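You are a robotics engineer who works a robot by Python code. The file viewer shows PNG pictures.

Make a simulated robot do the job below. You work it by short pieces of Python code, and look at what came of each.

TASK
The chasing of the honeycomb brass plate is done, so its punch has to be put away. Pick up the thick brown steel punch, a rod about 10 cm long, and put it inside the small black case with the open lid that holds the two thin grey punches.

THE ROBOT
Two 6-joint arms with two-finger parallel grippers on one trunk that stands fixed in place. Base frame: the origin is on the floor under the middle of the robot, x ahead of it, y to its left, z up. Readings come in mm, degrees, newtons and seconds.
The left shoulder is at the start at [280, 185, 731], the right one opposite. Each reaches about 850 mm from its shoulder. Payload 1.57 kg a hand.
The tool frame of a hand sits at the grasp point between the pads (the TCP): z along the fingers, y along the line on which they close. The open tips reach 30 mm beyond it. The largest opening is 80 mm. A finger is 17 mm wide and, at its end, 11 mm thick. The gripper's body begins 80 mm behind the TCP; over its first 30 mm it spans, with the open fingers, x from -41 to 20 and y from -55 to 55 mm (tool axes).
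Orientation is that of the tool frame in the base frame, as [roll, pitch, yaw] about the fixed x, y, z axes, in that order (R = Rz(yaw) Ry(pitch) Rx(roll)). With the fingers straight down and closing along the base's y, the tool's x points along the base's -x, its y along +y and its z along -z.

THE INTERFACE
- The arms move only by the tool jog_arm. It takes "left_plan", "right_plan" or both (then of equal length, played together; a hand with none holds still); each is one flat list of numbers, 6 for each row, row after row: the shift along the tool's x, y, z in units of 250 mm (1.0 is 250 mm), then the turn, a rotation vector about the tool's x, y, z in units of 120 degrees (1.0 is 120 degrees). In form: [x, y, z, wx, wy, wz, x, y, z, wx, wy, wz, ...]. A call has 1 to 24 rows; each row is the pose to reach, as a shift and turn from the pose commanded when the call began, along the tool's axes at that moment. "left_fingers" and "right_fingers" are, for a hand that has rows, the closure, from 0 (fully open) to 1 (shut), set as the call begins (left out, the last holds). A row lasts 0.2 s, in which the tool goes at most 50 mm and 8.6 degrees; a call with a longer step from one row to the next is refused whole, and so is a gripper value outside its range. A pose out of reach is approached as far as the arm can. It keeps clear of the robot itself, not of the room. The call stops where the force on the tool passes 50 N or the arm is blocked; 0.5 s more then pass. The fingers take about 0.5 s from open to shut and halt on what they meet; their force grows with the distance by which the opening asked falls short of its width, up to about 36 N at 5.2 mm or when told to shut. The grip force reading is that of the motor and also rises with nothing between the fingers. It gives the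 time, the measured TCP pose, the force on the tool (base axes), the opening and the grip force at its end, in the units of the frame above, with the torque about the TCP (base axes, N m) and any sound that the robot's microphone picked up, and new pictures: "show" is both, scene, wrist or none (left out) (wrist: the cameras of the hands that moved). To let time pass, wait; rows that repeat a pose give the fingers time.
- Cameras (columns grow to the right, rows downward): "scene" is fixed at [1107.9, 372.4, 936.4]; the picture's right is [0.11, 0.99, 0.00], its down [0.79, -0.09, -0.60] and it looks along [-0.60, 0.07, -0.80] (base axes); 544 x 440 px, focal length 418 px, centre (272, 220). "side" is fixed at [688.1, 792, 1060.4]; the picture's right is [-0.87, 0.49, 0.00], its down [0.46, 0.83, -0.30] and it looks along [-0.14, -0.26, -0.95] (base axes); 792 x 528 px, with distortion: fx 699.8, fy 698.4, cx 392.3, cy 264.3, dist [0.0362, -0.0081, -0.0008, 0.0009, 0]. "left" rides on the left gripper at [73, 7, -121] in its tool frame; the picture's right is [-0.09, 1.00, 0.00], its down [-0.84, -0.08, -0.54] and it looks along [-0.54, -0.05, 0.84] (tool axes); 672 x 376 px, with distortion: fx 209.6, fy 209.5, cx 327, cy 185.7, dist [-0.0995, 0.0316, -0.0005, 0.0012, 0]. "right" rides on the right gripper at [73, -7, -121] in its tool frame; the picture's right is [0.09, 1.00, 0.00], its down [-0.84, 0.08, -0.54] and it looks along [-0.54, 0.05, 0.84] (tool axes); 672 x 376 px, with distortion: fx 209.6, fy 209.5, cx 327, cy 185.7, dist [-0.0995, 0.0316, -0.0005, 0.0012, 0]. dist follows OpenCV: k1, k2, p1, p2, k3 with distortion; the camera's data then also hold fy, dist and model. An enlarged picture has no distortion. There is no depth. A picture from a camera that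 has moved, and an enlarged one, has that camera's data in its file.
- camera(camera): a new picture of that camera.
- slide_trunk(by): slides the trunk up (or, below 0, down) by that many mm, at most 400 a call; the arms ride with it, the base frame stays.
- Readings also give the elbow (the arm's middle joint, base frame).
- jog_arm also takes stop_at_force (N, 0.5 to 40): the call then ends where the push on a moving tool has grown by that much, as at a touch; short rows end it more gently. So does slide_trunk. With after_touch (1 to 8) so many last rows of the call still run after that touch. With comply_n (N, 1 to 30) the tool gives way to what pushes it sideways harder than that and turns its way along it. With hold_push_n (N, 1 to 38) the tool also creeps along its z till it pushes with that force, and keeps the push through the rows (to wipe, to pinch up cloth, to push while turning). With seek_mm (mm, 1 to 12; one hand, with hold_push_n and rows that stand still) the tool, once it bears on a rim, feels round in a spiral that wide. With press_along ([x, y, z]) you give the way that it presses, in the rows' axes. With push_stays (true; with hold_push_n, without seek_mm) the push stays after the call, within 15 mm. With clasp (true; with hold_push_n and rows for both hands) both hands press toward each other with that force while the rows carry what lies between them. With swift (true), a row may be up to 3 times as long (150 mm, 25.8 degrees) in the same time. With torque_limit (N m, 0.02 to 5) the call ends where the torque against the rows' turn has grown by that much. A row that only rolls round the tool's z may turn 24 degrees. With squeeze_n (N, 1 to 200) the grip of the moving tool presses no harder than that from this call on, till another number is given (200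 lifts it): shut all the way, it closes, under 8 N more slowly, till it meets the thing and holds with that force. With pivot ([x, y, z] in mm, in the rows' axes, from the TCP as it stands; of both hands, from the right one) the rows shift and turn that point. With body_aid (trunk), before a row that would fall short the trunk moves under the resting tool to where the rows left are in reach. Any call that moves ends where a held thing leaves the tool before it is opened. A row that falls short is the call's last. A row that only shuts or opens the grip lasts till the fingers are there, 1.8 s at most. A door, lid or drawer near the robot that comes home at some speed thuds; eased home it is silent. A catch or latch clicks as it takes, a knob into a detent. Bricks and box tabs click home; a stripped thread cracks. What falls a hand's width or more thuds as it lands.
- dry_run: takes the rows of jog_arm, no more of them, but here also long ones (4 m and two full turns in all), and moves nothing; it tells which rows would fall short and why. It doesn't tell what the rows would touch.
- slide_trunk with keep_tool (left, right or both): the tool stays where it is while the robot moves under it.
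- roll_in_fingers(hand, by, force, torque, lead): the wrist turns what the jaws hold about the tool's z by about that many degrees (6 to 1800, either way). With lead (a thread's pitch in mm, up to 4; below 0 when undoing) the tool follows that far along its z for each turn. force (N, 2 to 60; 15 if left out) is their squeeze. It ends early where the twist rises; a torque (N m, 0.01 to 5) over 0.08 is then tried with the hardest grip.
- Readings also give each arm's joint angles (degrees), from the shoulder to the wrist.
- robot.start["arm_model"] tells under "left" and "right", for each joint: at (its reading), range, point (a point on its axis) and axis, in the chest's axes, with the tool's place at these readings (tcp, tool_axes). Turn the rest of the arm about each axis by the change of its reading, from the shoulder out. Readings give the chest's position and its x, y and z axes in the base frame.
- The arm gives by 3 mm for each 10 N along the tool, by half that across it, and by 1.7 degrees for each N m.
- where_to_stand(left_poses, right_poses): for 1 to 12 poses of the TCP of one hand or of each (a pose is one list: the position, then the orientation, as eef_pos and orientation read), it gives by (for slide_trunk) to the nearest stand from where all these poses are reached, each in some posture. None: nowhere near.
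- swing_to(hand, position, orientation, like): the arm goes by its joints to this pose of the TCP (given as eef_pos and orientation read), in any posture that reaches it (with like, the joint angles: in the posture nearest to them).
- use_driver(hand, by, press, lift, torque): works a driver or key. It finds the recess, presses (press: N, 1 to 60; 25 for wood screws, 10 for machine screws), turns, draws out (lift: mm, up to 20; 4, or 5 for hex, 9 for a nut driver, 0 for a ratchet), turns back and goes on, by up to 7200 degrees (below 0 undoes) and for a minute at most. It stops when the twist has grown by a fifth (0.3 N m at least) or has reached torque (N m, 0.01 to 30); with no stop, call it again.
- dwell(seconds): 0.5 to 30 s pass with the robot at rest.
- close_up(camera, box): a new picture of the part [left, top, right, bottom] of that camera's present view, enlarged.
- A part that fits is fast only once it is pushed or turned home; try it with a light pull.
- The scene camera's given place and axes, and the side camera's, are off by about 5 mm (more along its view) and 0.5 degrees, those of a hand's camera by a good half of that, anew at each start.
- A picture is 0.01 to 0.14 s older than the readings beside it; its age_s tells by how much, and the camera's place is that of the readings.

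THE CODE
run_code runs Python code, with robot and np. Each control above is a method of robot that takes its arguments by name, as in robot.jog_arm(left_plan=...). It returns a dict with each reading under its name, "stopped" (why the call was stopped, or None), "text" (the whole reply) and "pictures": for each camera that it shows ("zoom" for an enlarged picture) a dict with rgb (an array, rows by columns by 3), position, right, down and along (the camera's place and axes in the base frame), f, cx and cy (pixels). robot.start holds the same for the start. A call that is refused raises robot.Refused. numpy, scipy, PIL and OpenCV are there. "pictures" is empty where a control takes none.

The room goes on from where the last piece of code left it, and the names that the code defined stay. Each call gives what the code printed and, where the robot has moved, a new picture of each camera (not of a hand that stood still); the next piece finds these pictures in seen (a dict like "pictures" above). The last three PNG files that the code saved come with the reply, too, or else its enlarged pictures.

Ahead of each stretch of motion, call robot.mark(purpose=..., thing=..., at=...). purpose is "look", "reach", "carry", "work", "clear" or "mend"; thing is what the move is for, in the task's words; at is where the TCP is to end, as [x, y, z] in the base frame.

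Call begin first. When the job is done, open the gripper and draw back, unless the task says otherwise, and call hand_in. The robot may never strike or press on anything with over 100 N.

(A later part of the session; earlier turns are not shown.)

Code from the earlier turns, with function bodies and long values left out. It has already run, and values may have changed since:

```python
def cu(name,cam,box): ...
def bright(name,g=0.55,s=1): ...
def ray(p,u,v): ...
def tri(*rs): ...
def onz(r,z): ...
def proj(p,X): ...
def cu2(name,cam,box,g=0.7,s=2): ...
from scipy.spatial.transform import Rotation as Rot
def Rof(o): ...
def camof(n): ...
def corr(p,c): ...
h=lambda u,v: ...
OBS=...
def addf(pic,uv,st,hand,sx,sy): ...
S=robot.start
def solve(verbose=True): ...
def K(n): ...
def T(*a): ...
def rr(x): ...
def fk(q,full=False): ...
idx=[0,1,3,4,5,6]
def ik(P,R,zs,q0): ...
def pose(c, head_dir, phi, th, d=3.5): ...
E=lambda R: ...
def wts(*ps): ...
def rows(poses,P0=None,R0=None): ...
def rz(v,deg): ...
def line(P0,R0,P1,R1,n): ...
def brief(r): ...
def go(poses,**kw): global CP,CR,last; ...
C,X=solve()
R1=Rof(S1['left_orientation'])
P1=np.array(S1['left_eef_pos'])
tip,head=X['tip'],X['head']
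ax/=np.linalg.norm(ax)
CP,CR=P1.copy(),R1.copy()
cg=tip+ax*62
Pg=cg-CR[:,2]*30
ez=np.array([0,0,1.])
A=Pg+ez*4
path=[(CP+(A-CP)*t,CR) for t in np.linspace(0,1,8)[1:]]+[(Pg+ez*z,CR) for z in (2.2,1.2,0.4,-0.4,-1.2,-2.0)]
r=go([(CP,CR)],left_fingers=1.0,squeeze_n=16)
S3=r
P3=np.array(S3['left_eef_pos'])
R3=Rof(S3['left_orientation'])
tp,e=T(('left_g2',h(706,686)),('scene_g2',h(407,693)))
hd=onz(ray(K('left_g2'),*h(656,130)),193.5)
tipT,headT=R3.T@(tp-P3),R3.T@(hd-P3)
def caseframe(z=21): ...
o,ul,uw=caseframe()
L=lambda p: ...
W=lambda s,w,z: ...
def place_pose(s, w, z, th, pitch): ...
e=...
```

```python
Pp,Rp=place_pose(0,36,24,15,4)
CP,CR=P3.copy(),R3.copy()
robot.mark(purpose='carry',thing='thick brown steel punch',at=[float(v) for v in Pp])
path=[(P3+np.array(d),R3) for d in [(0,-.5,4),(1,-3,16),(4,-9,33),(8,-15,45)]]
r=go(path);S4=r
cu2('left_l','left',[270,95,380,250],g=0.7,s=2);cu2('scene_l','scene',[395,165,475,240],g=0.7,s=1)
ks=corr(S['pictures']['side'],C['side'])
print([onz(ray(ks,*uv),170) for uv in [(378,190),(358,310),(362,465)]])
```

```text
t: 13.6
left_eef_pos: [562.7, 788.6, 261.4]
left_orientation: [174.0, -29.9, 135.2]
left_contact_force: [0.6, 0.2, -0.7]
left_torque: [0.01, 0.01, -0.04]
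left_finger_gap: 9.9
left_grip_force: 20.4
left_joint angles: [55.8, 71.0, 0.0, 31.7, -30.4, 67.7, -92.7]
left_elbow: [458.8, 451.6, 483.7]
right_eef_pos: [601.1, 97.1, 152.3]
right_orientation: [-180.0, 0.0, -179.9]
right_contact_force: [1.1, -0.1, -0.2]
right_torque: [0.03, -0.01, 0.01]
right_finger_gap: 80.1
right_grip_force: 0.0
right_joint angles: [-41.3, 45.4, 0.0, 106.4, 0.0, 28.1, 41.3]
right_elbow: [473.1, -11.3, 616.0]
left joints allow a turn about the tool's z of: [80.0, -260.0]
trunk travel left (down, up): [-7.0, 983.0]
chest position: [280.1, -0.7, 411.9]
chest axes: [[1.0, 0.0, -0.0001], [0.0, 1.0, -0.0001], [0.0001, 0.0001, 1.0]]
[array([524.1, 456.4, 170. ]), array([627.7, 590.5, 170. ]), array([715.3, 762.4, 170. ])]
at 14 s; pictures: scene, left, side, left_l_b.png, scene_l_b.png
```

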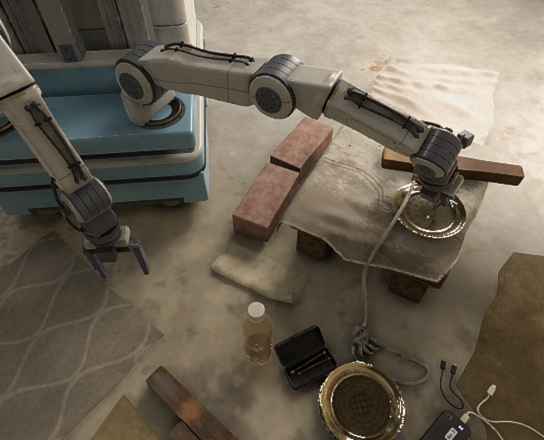

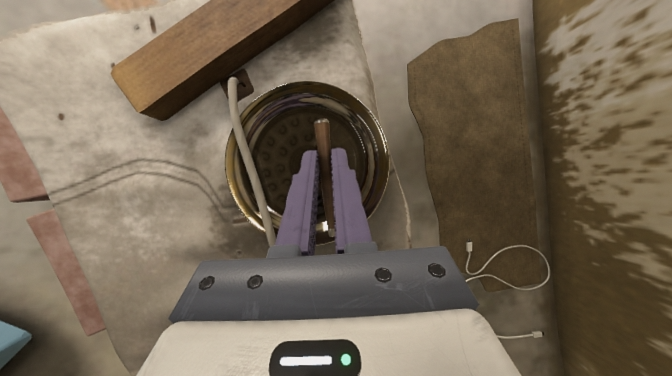

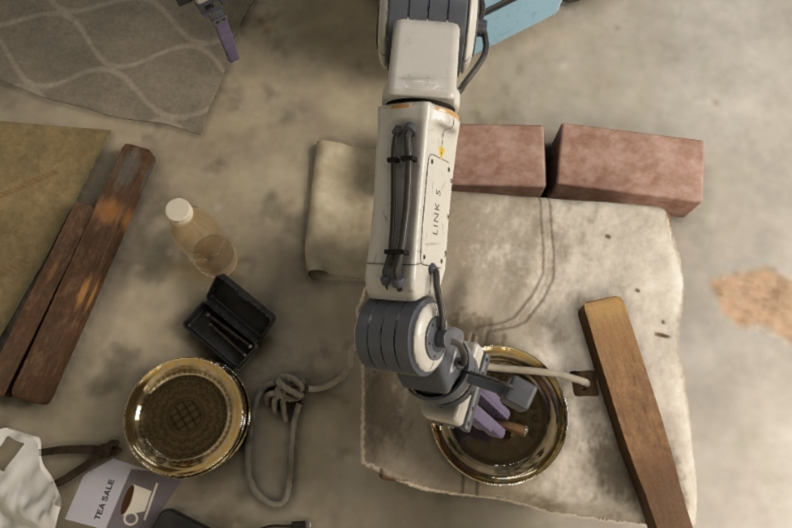

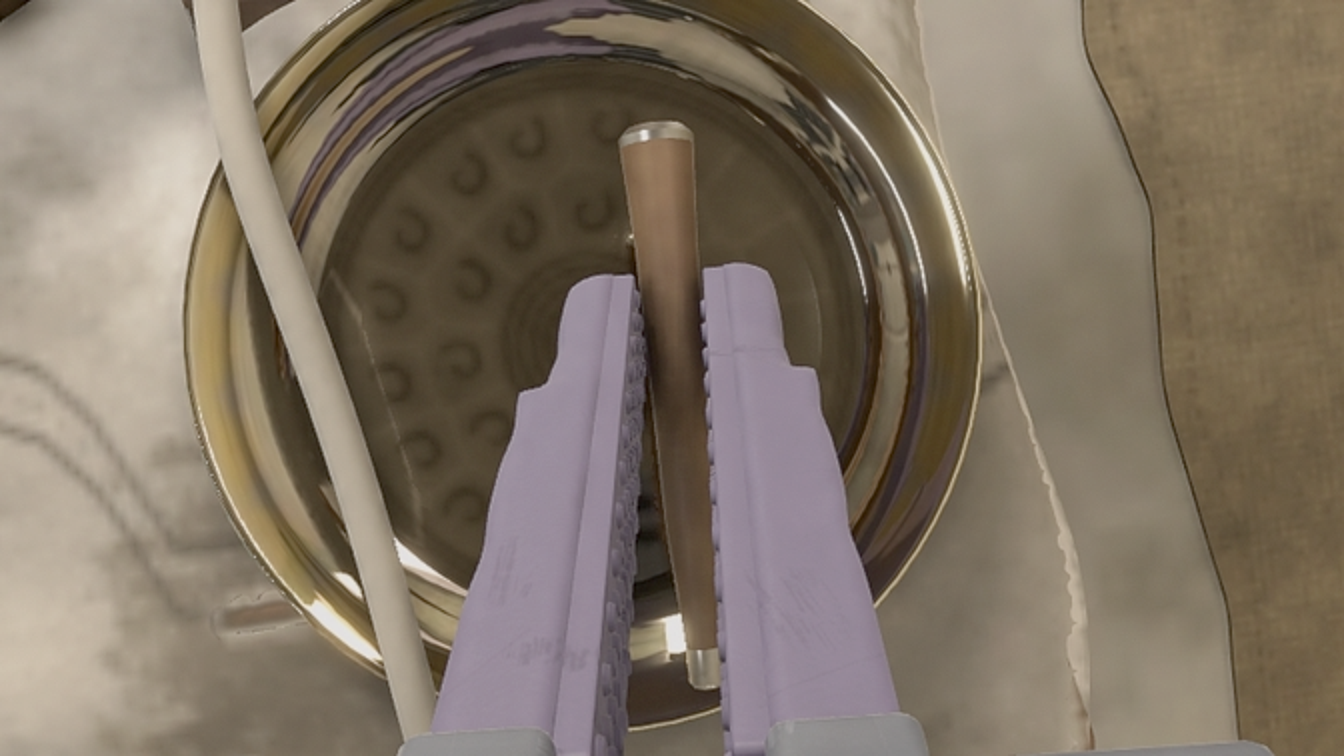

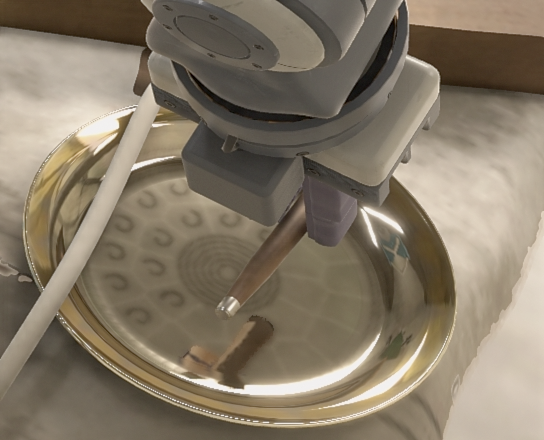

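```python
P4=np.array(S4['left_eef_pos']);R4=Rof(S4['left_orientation'])
CP,CR=P4.copy(),R4.copy()
Pq=Pp+ez*32
def swing(z):
    a=np.cross(-ez,z);s=np.linalg.norm(a)
    return Rot.from_rotvec(a/s*np.arcsin(s)).as_matrix()
def twist(R):
    M=swing(R[:,2]).T@R;return np.degrees(np.arctan2(M[1,0],M[0,0]))%360
def mk(l,tw):
    z=np.array([-l[0],-l[1],-np.sqrt(1-l@l)]);return swing(z)@Rof([180,0,tw])
l0,l1=-R4[:2,2],-Rp[:2,2];t0,t1=twist(R4),twist(Rp);print(l0*100,l1*100,t0,t1)
lc=np.array([-.18,-.2])
v=np.array([.35,.7]+[1]*19+[.8,.5,.25]);ts=np.cumsum(v)/v.sum()
B=[P4,np.array([665,690,300.]),np.array([810,515,295.]),Pq]
bez=lambda t:(1-t)**3*B[0]+3*t*(1-t)**2*B[1]+3*t*t*(1-t)*B[2]+t**3*B[3]
path=[(bez(t),mk((1-t)**2*l0+2*t*(1-t)*lc+t*t*l1,t0+(t1-t0)*t)) for t in ts]
q=np.array(S4['left_joint angles']);pv=(P4,R4)
ne=np.array([.874,-.486,0]);e0=np.array([635,590,0])
def plat(p):
    d=(p-e0)@ne; return np.hypot(max(d,0),max(p[2]-195,0))
for Pk,Rk in path:
    q,e=ik(Pk,Rk,411.9,q);pts=fk(q,True)[2]
    pp=[Pk+Rk@x for x in (tipT,headT,[0,0,30])];cam=Pk+Rk@[73,7,-125];wr=Pk-Rk[:,2]*225
    print(Pk,q[idx],round(e,1),int(np.linalg.norm(pts[5]-pts[1])),'step',np.linalg.norm(Pk-pv[0]).round(0),np.degrees(Rot.from_matrix(pv[1].T@Rk).magnitude()).round(1),'plat',int(min(map(plat,pp))),int(plat(cam)),int(plat(wr)),'bottle',int(np.linalg.norm((cam-X['cap'])[:2])))
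    pv=(Pk,Rk)
print(robot.dry_run(left_plan=rows(path))['text'])
print(robot.dry_run(left_plan=rows(path[1:]+[(Pp-ez*4,Rp)]))['text'])
```

```text
[ 27.8 -42.3] [-36.4  29.4] 133.5965544312287 287.6880563490174
[567.7 783.7 263.2] [ 55.5  69.9  33.5 -29.5  67.1 -90. ] 0.0 614 step 7.0 2.8 plat 42 212 264 bottle 453
[577.9 773.7 266.7] [ 54.9  67.9  36.3 -27.5  66.2 -84.6] 0.0 611 step 15.0 5.6 plat 45 215 270 bottle 442
[592.8 758.7 271.1] [ 53.9  65.5  39.6 -24.7  65.1 -77. ] 0.0 607 step 22.0 8.0 plat 46 217 279 bottle 425
[608.1 742.9 274.7] [ 52.8  63.4  42.4 -22.   64.3 -69.5] 0.0 603 step 22.0 8.0 plat 47 217 287 bottle 407
[623.6 726.6 277.4] [ 51.6  61.6  44.9 -19.3  63.5 -62. ] 0.0 600 step 23.0 7.9 plat 47 216 293 bottle 386
[639.2 709.8 279.2] [ 50.4  60.1  47.  -16.6  62.9 -54.5] 0.0 597 step 23.0 7.9 plat 46 214 297 bottle 364
[654.9 692.7 279.9] [ 49.2  58.9  48.9 -14.   62.2 -46.9] 0.0 594 step 23.0 7.9 plat 44 211 300 bottle 341
[670.5 675.4 279.5] [ 47.9  58.   50.5 -11.3  61.5 -39.4] 0.0 591 step 23.0 7.8 plat 42 206 302 bottle 317
[685.8 658.1 277.8] [ 46.6  57.3  52.   -8.7  60.8 -32. ] 0.0 588 step 23.0 7.8 plat 38 201 303 bottle 292
[700.9 640.9 274.8] [ 45.3  56.9  53.2  -6.1  60.  -24.6] 0.0 586 step 23.0 7.8 plat 35 195 303 bottle 267
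[715.7 623.9 270.3] [ 44.1  56.7  54.3  -3.4  59.1 -17.3] 0.0 584 step 23.0 7.8 plat 46 188 301 bottle 241
[729.9 607.2 264.3] [ 42.9  56.9  55.1  -0.7  58.1 -10.2] 0.0 582 step 23.0 7.8 plat 65 182 298 bottle 216
[743.5 591.1 256.6] [41.8 57.3 55.9  2.2 57.1 -3.3] 0.0 581 step 22.0 7.8 plat 87 179 292 bottle 191
[756.4 575.5 247.2] [40.8 58.  56.4  5.1 56.   3.4] 0.0 580 step 22.0 7.8 plat 110 178 286 bottle 167
[768.5 560.7 235.9] [40.  59.  56.7  8.1 54.9  9.7] 0.0 579 step 22.0 7.8 plat 133 179 277 bottle 145
[779.7 546.8 222.7] [39.2 60.4 56.8 11.3 53.8 15.8] 0.0 579 step 22.0 7.8 plat 148 182 266 bottle 124
[789.9 534.  207.5] [38.6 62.2 56.5 14.7 52.7 21.5] 0.0 580 step 22.0 7.8 plat 153 185 253 bottle 107
[799.  522.2 190.1] [38.1 64.4 55.9 18.3 51.9 26.8] 0.0 581 step 23.0 7.9 plat 160 189 238 bottle 92
[806.8 511.8 170.4] [37.8 67.2 54.8 22.  51.3 31.7] 0.0 583 step 24.0 7.9 plat 166 193 220 bottle 82
[813.4 502.8 148.5] [37.8 70.5 52.9 25.7 51.1 36.4] 0.0 587 step 25.0 7.9 plat 171 196 200 bottle 76
[818.4 495.3 124.1] [37.9 74.5 50.  29.4 51.5 41. ] 0.0 592 step 26.0 8.0 plat 175 198 177 bottle 74
[821.4 490.6 102.7] [38.2 78.5 46.5 32.1 52.4 44.8] 0.0 597 step 22.0 6.4 plat 177 199 158 bottle 77
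[822.8 488.2  88.5] [38.4 81.3 43.6 33.7 53.4 47.4] 0.0 602 step 14.0 4.0 plat 177 199 145 bottle 79
[823.3 487.1  81.2] [38.6 82.9 41.9 34.4 54.  48.8] 0.0 604 step 7.0 2.0 plat 178 200 139 bottle 81
every row is in reach
every row is in reach
at 14 s; pictures: scene, side
```

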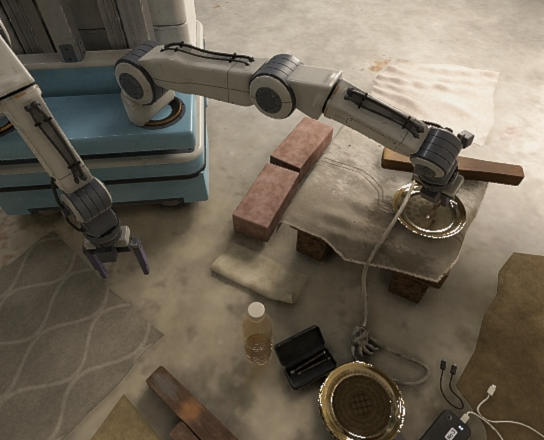

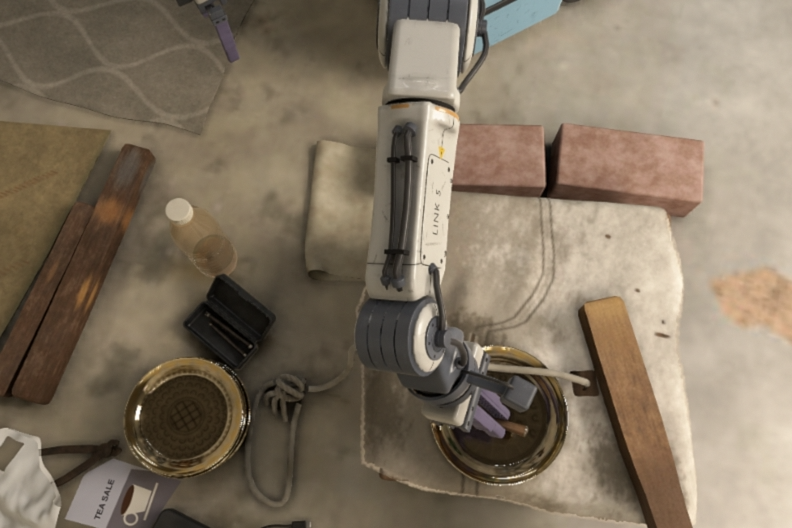

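```python
r=go(path);S5=r;print(CP,E(CR))
cu2('left_q','left',[265,85,385,250],g=0.5,s=2);cu2('scene_q','scene',[270,320,360,400],g=0.5,s=2);cu2('side_q','side',[165,270,285,385],g=0.5,s=2)
```

```text
t: 18.8
left_eef_pos: [821.8, 487.0, 81.6]
left_orientation: [-163.5, -22.8, -75.7]
left_contact_force: [-0.3, -0.5, -0.6]
left_torque: [-0.01, 0.04, 0.02]
left_finger_gap: 9.9
left_grip_force: 19.5
left_joint angles: [38.7, 82.6, 0.0, 42.8, 34.6, 53.4, 48.1]
left_elbow: [537.6, 390.3, 421.5]
right_eef_pos: [601.1, 97.0, 152.4]
right_orientation: [-180.0, 0.0, -180.0]
right_contact_force: [-0.9, 0.0, 0.2]
right_torque: [-0.01, 0.01, 0.0]
right_finger_gap: 80.1
right_grip_force: 0.0
right_joint angles: [-41.3, 45.4, 0.0, 106.4, 0.0, 28.1, 41.3]
right_elbow: [473.1, -11.3, 616.0]
left joints allow a turn about the tool's z of: [220.0, -120.0]
trunk travel left (down, up): [-7.0, 983.0]
chest position: [280.1, -0.7, 411.9]
chest axes: [[1.0, 0.0, -0.0001], [0.0, 1.0, -0.0001], [0.0001, 0.0001, 1.0]]
[823.3 487.1  81.2] [-163.72804560075215, -22.999085499527602, -75.64386697585257]
at 19 s; pictures: scene, left, side, left_q_b.png, scene_q_b.png, side_q_b.png
```

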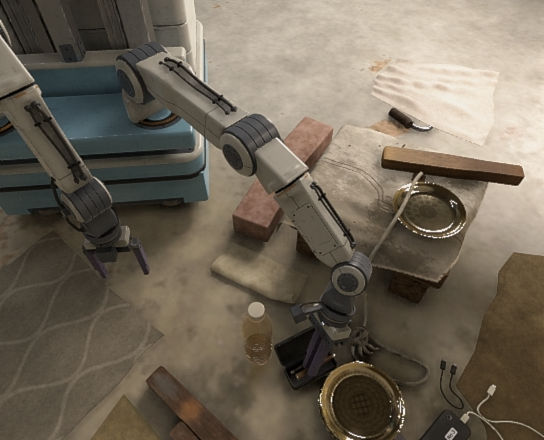

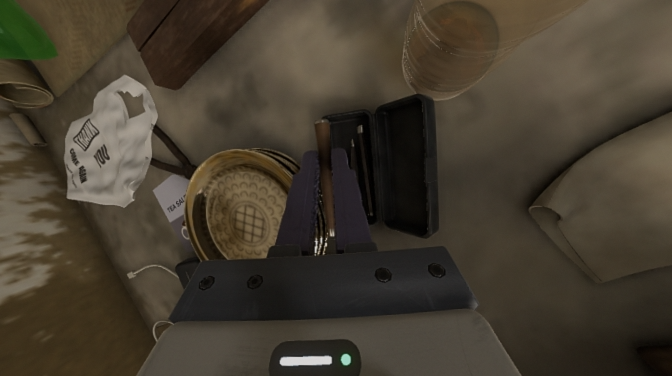

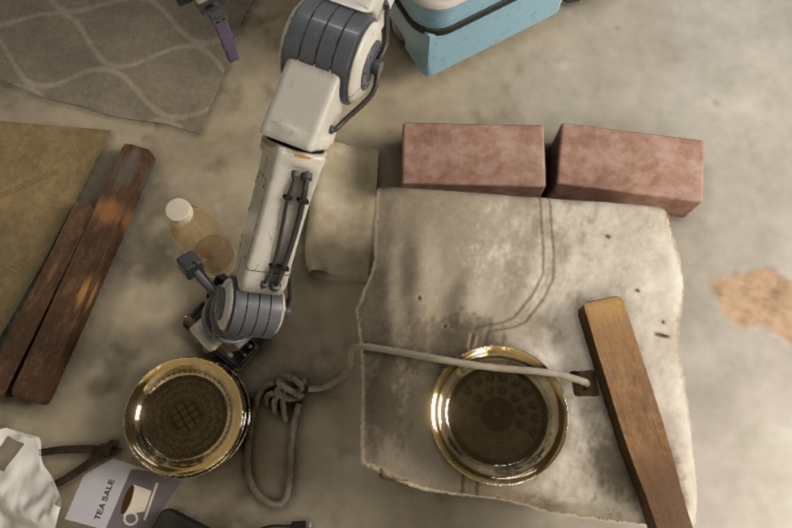

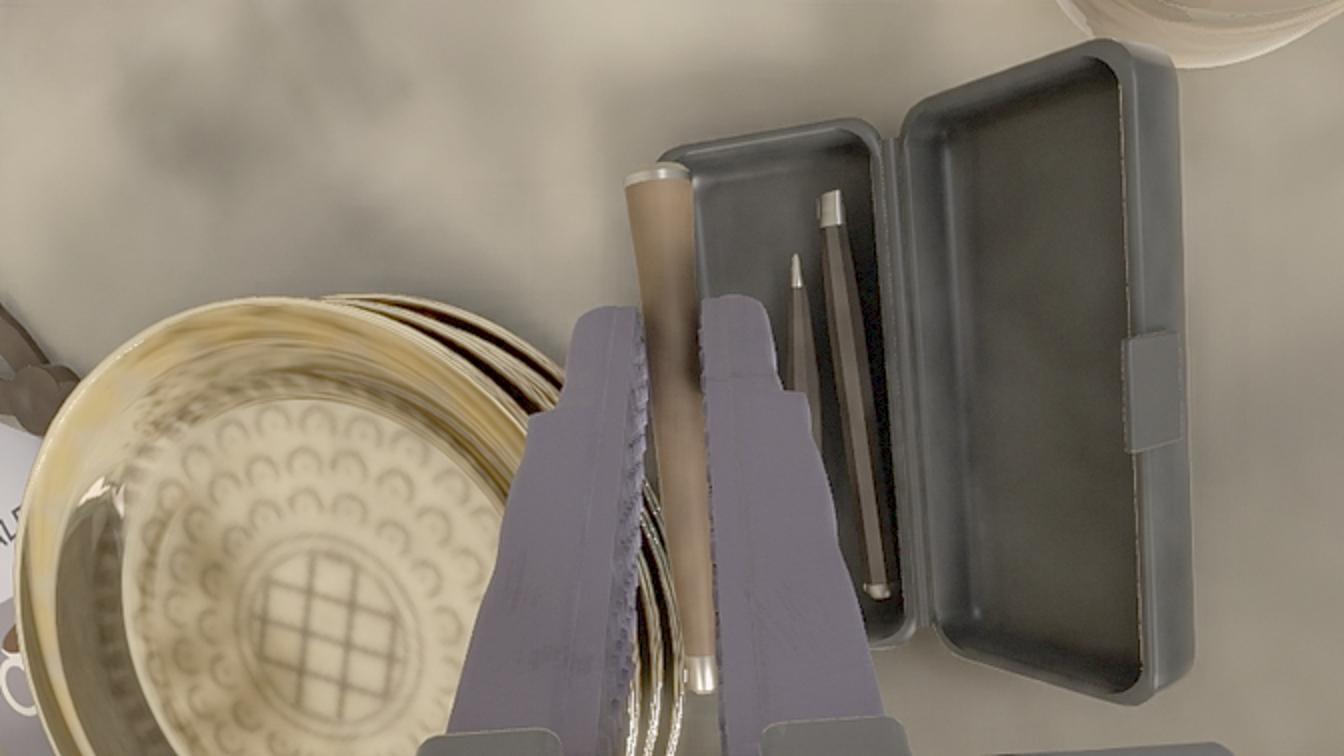

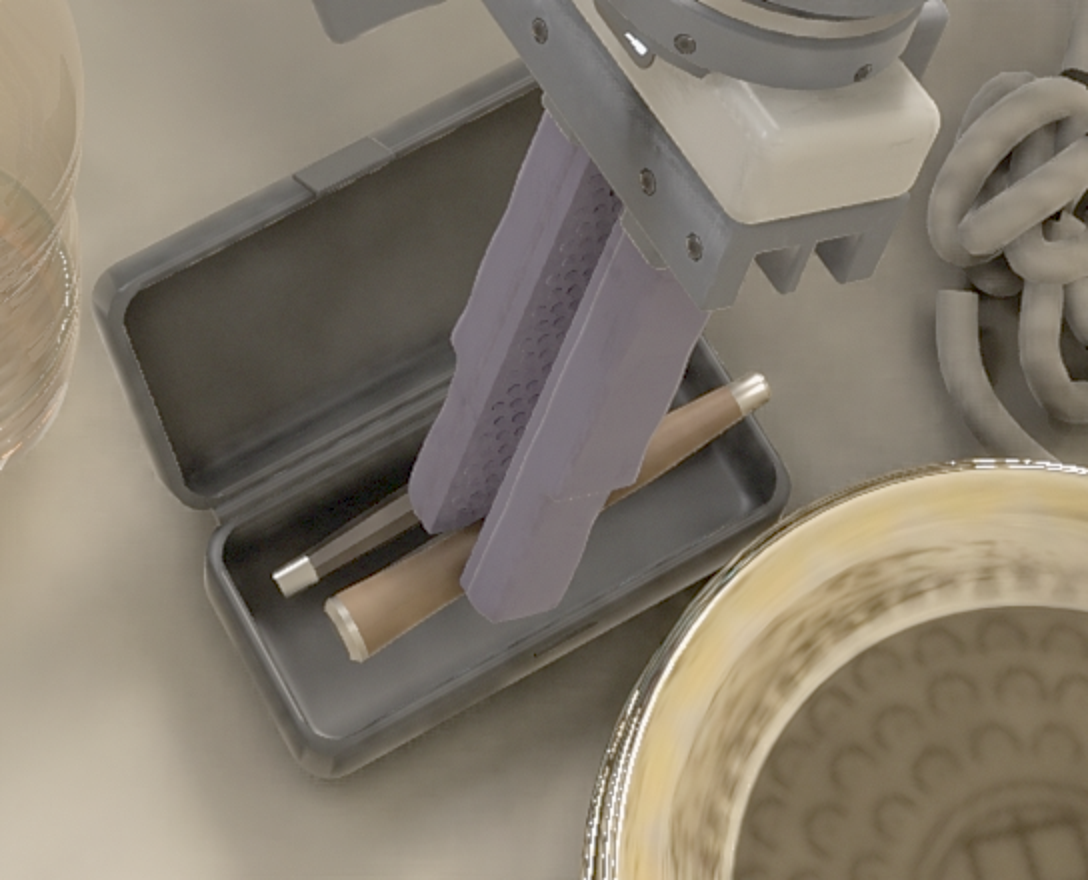

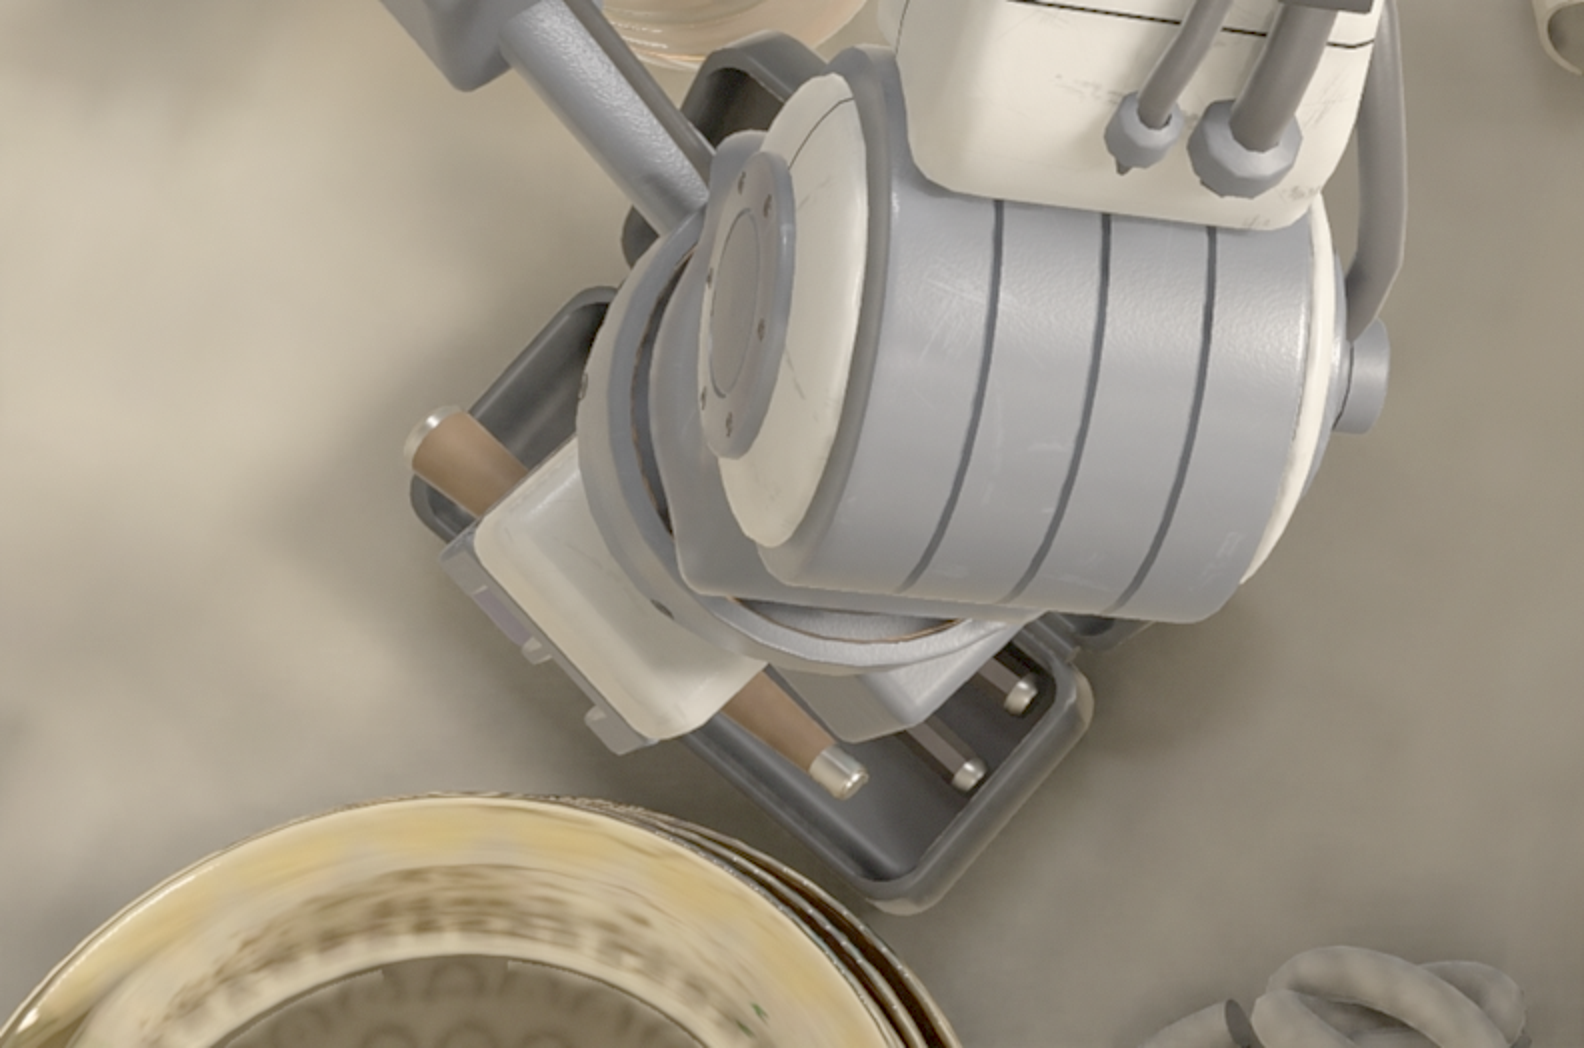

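```python
OBS['qtip']=[('left_q',h(703,690)),('scene_q',h(763,386)),('side_q',h(853,785))]
OBS['qhead']=[('left_q',h(657,170)),('scene_q',h(339,631)),('side_q',h(426,435))]
OBS['point'].append(('left_q',h(795,254)));OBS['chisel'].append(('left_q',h(829,193)));OBS['h1'].append(('left_q',h(878,592)))
OBS['latchL'].append(('left_q',h(1126,340)));OBS['latchR'].append(('left_q',h(1131,451)))
addf('scene_q',h(428,533),S5,'left',1,1);addf('scene_q',h(460,582),S5,'left',1,-1)
C,X=solve(False)
print(T(('side_case',h(600,377)),('scene_case',h(300,557)),('left_q',h(890,139))),T(('side_case',h(1000,703)),('scene_case',h(742,320)),('left_q',h(924,628))))
for z in (21,22): o,ul,uw=caseframe(z);print(o,ul*100)
for n in ['qtip','qhead','chisel','point','h1','h2','latchL']: print(n,L(X[n]),T(*OBS[n])[1])
P5=np.array(S5['left_eef_pos']);R5=Rof(S5['left_orientation'])
print('in hand',R5.T@(X['qtip']-P5),R5.T@(X['qhead']-P5),tipT,headT)
for y in (-16,-13,-5,5,13,16): print('low corner y',y,L(P5+R5@[-8.3,y,30]))
print('left cam end rim',[L(onz(ray(K('left_q'),*h(*uv)),21.5)) for uv in [(700,153),(835,130),(880,641)]])
```

```text
(array([810.6, 431.1,  21. ]), [0.7, 0.2, 0.7]) (array([772.9, 524.2,  20.3]), [0.2, 0.4, 0.3])
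ends [-53.4 -53.3 -52.8 -53.5  53.6  53.5  53.5  52.4] front [46.9 47.1 47.1 46.9]
[792.5 477.6   0. ] [-37.5  92.7   0. ]
ends [-53.1 -53.  -53.1 -53.7  53.9  53.8  53.1  52. ] front [46.8 47.  47.2 47. ]
[792.5 477.7   0. ] [-37.5  92.7   0. ]
qtip [47.9 36.6 60.3] [0.2, 0.2, 0.2]
qhead [-46.   36.9  53.2] [0.4, 0.3, 0.7]
chisel [-42.9  12.9   9.5] [0.3, 0.2, 0.2]
point [-31.2  21.4   8.7] [0.1, 0.1, 0.1, 0.2]
h1 [45.4  9.3 10. ] [0.1, 0.2, 0.2]
h2 [47.1 24.6 10.1] [0.4, 0.4, 0.4, 0.2]
latchL [ -8.9 -36.8  59.2] [0.6, 0.5, 0.2, 0.4]
in hand [-54.9   0.8  -0.2] [28.1  0.5 44.3] [-55.3   2.2  -0.3] [27.8  1.9 44. ]
low corner y -16 [-7.3 54.  56.1]
low corner y -13 [-7.2 51.1 55.3]
low corner y -5 [-7.1 43.4 53.2]
low corner y 5 [-6.9 33.8 50.6]
low corner y 13 [-6.7 26.1 48.5]
low corner y 16 [-6.6 23.2 47.7]
left cam end rim [array([-53.4,  37.1,  21.5]), array([-53.5,   9. ,  21.5]), array([52.7,  8.3, 21.5])]
at 19 s; pictures: none, as the robot has not moved
```

```python
CP,CR=P5.copy(),R5.copy()
d=-ul*1.0-uw*0.9
path=[(P5+d*min(1,z/15)-ez*z,R5) for z in (5,10,15,20,24.5,28,30.3,31.5,32.2)]
robot.mark(purpose='carry',thing='thick brown steel punch',at=[float(v) for v in path[-1][0]])
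r=go(path,stop_at_force=2.5);S6=r
cu2('left_p','left',[265,85,385,250],g=0.5,s=2);cu2('scene_p','scene',[270,320,360,400],g=0.5,s=2);cu2('side_p','side',[165,270,285,385],g=0.5,s=2)
```

```text
t: 20.9
left_eef_pos: [820.3, 486.2, 49.6]
left_orientation: [-163.5, -22.8, -75.7]
left_contact_force: [-0.8, -0.1, 0.3]
left_torque: [0.0, -0.01, 0.02]
left_finger_gap: 9.9
left_grip_force: 19.5
left_joint angles: [38.6, 87.6, 0.0, 38.1, 34.8, 53.0, 47.9]
left_elbow: [539.9, 389.6, 388.9]
right_eef_pos: [601.1, 97.0, 152.3]
right_orientation: [-180.0, 0.0, -180.0]
right_contact_force: [-0.8, 0.3, -0.2]
right_torque: [0.01, 0.0, -0.05]
right_finger_gap: 80.1
right_grip_force: 0.1
right_joint angles: [-41.3, 45.4, 0.0, 106.4, 0.0, 28.1, 41.3]
right_elbow: [473.1, -11.3, 616.0]
left joints allow a turn about the tool's z of: [220.0, -120.0]
trunk travel left (down, up): [-7.0, 983.0]
chest position: [280.1, -0.7, 411.9]
chest axes: [[1.0, 0.0, -0.0001], [0.0, 1.0, -0.0001], [0.0001, 0.0001, 1.0]]
at 21 s; pictures: scene, left, side, left_p_b.png, scene_p_b.png, side_p_b.png
```

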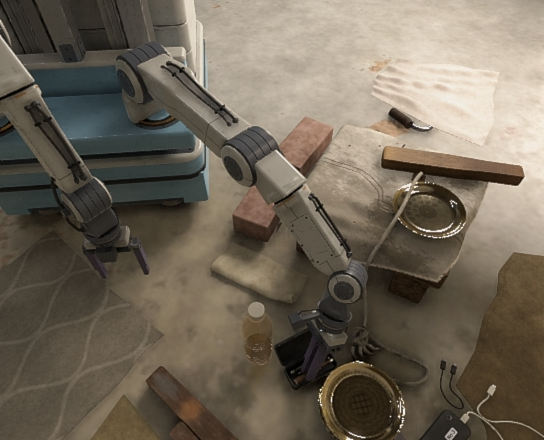

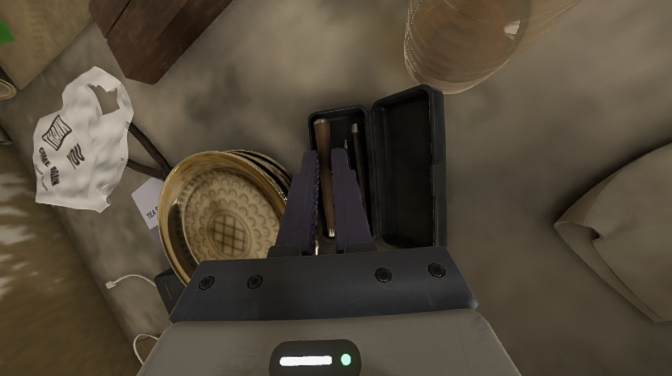

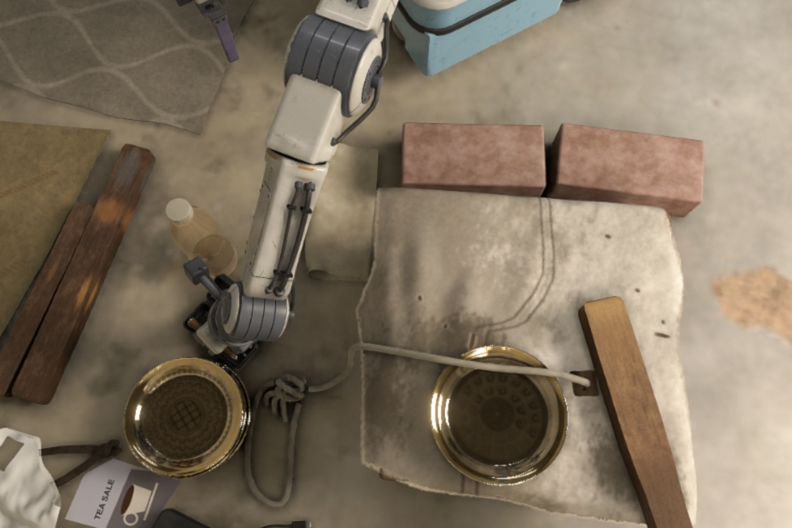

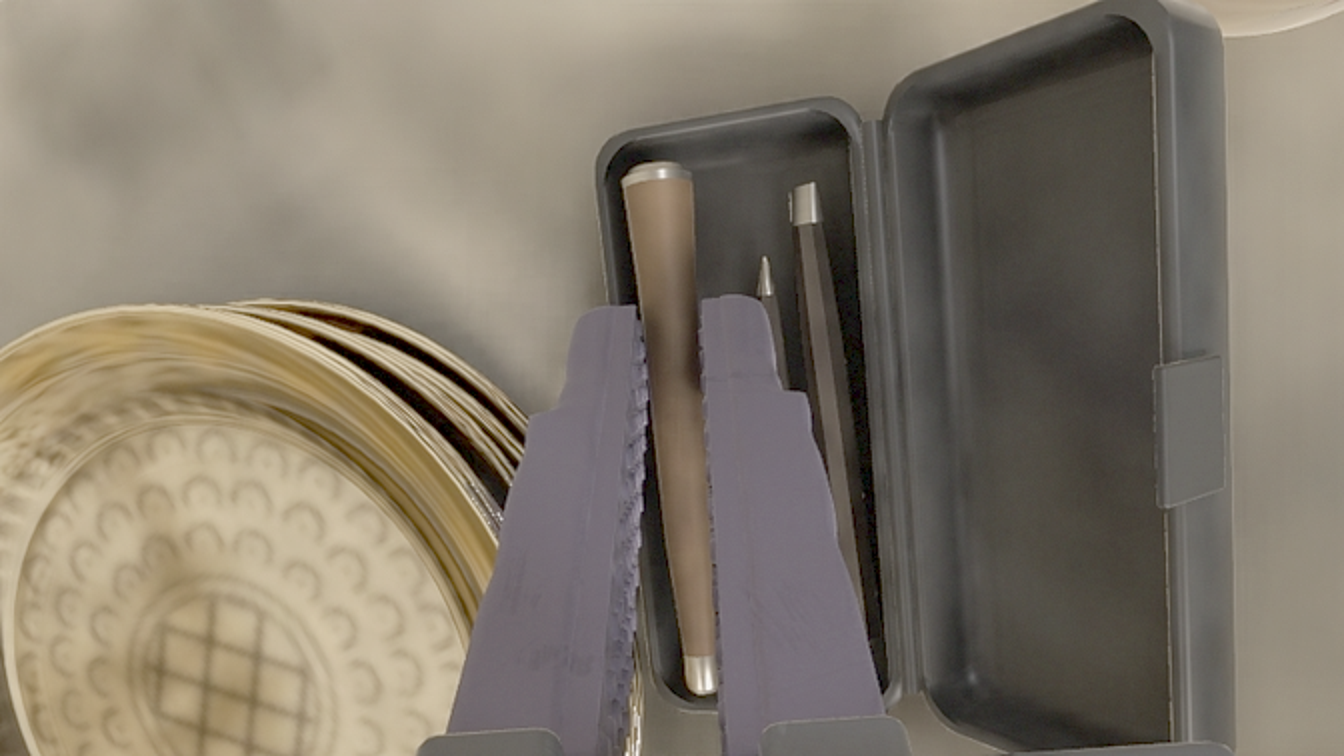

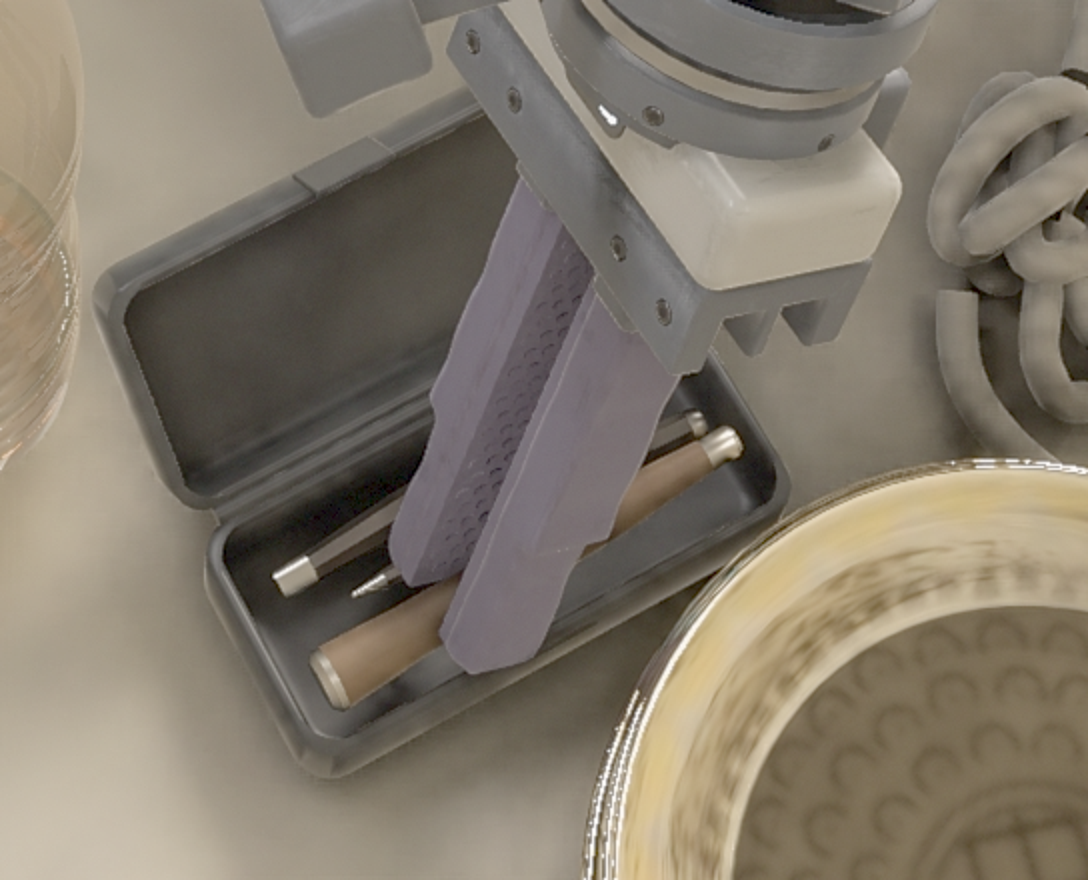

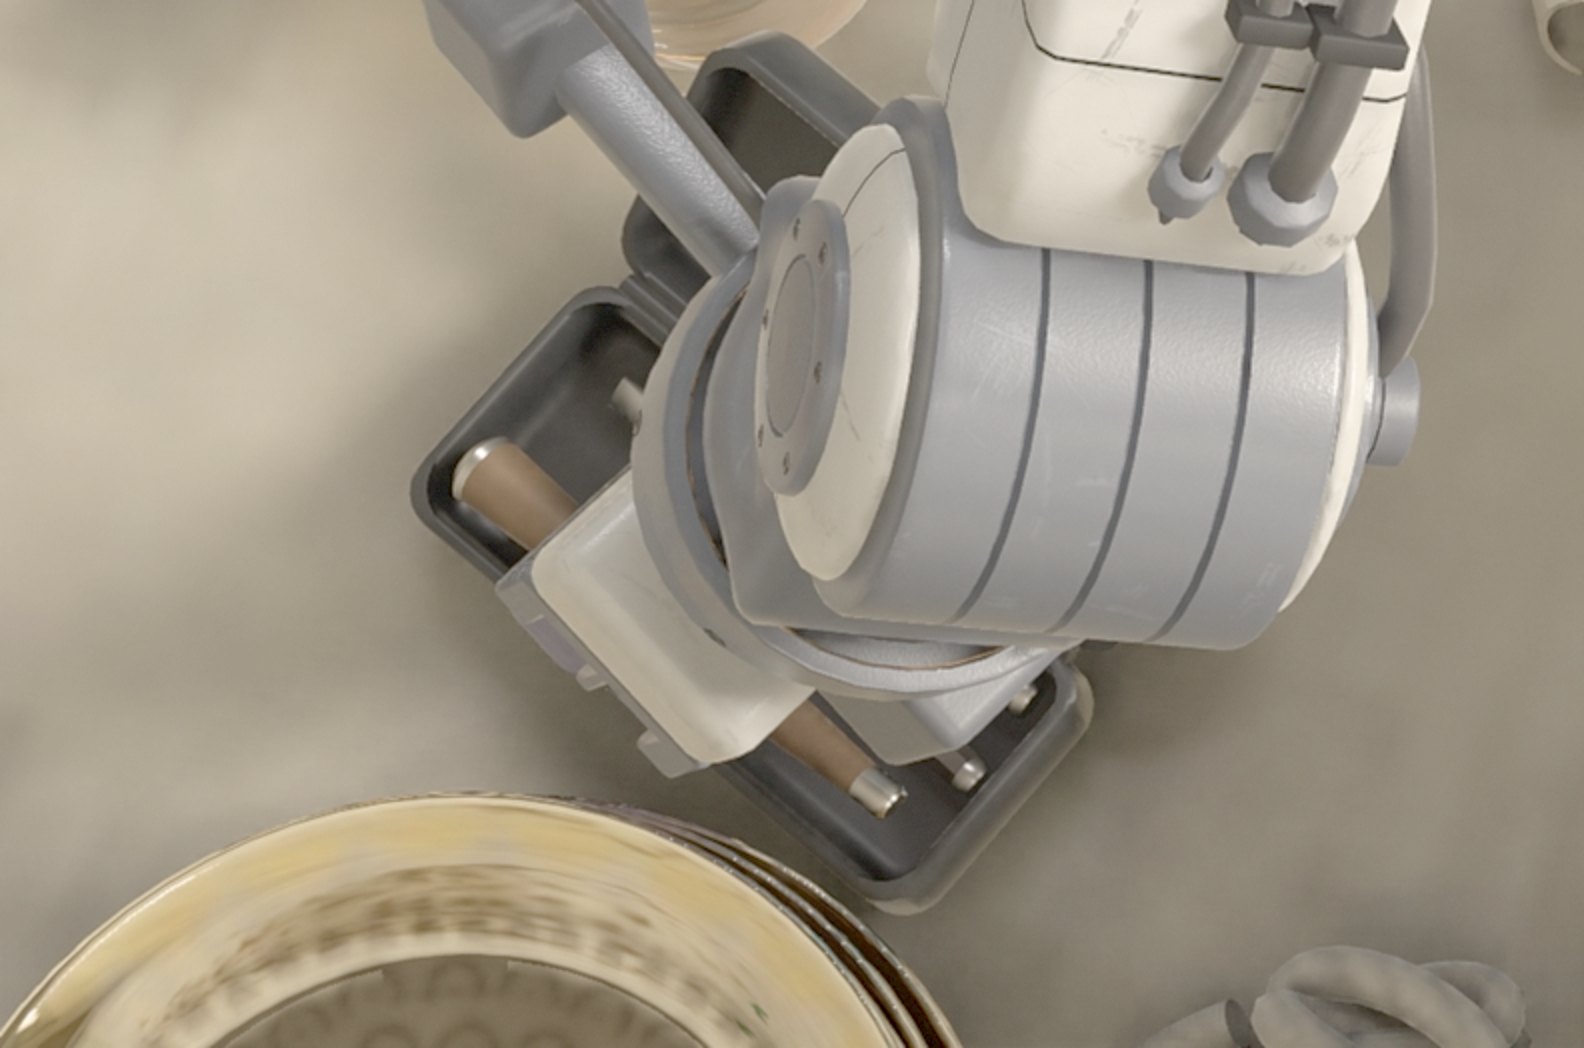

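```python
Pend=CP+ez*190-uw*15+ul*55
robot.mark(purpose='clear',thing='thick brown steel punch',at=[float(v) for v in Pend])
r=go([(CP,CR)],left_fingers=1-16.5/80);S7=r
cu2('left_r','left',[265,85,385,250],g=0.5,s=2);cu2('scene_r','scene',[270,320,360,400],g=0.5,s=2)
```

```text
t: 21.4
left_eef_pos: [820.3, 486.4, 49.4]
left_orientation: [-163.5, -22.8, -75.7]
left_contact_force: [-0.3, -0.3, 0.0]
left_mean force: [-0.36, 0.18, -0.17]
left_torque: [0.03, 0.0, 0.0]
left_finger_gap: 17.1
left_grip_force: 0.0
left_joint angles: [38.6, 87.7, 0.0, 38.0, 34.8, 53.1, 47.9]
left_elbow: [539.9, 389.6, 388.9]
right_eef_pos: [601.1, 97.0, 152.3]
right_orientation: [-180.0, 0.0, -180.0]
right_contact_force: [-0.3, -1.0, 1.1]
right_mean force: [0.33, 0.0, 0.3]
right_torque: [-0.01, 0.02, -0.01]
right_finger_gap: 80.1
right_grip_force: 0.1
right_joint angles: [-41.3, 45.4, 0.0, 106.4, 0.0, 28.1, 41.3]
right_elbow: [473.1, -11.3, 616.0]
left joints allow a turn about the tool's z of: [220.0, -120.0]
trunk travel left (down, up): [-7.0, 983.0]
chest position: [280.1, -0.7, 411.9]
chest axes: [[1.0, 0.0, -0.0001], [0.0, 1.0, -0.0001], [0.0001, 0.0001, 1.0]]
at 22 s; pictures: scene, left, side, left_r_b.png, scene_r_b.png
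```

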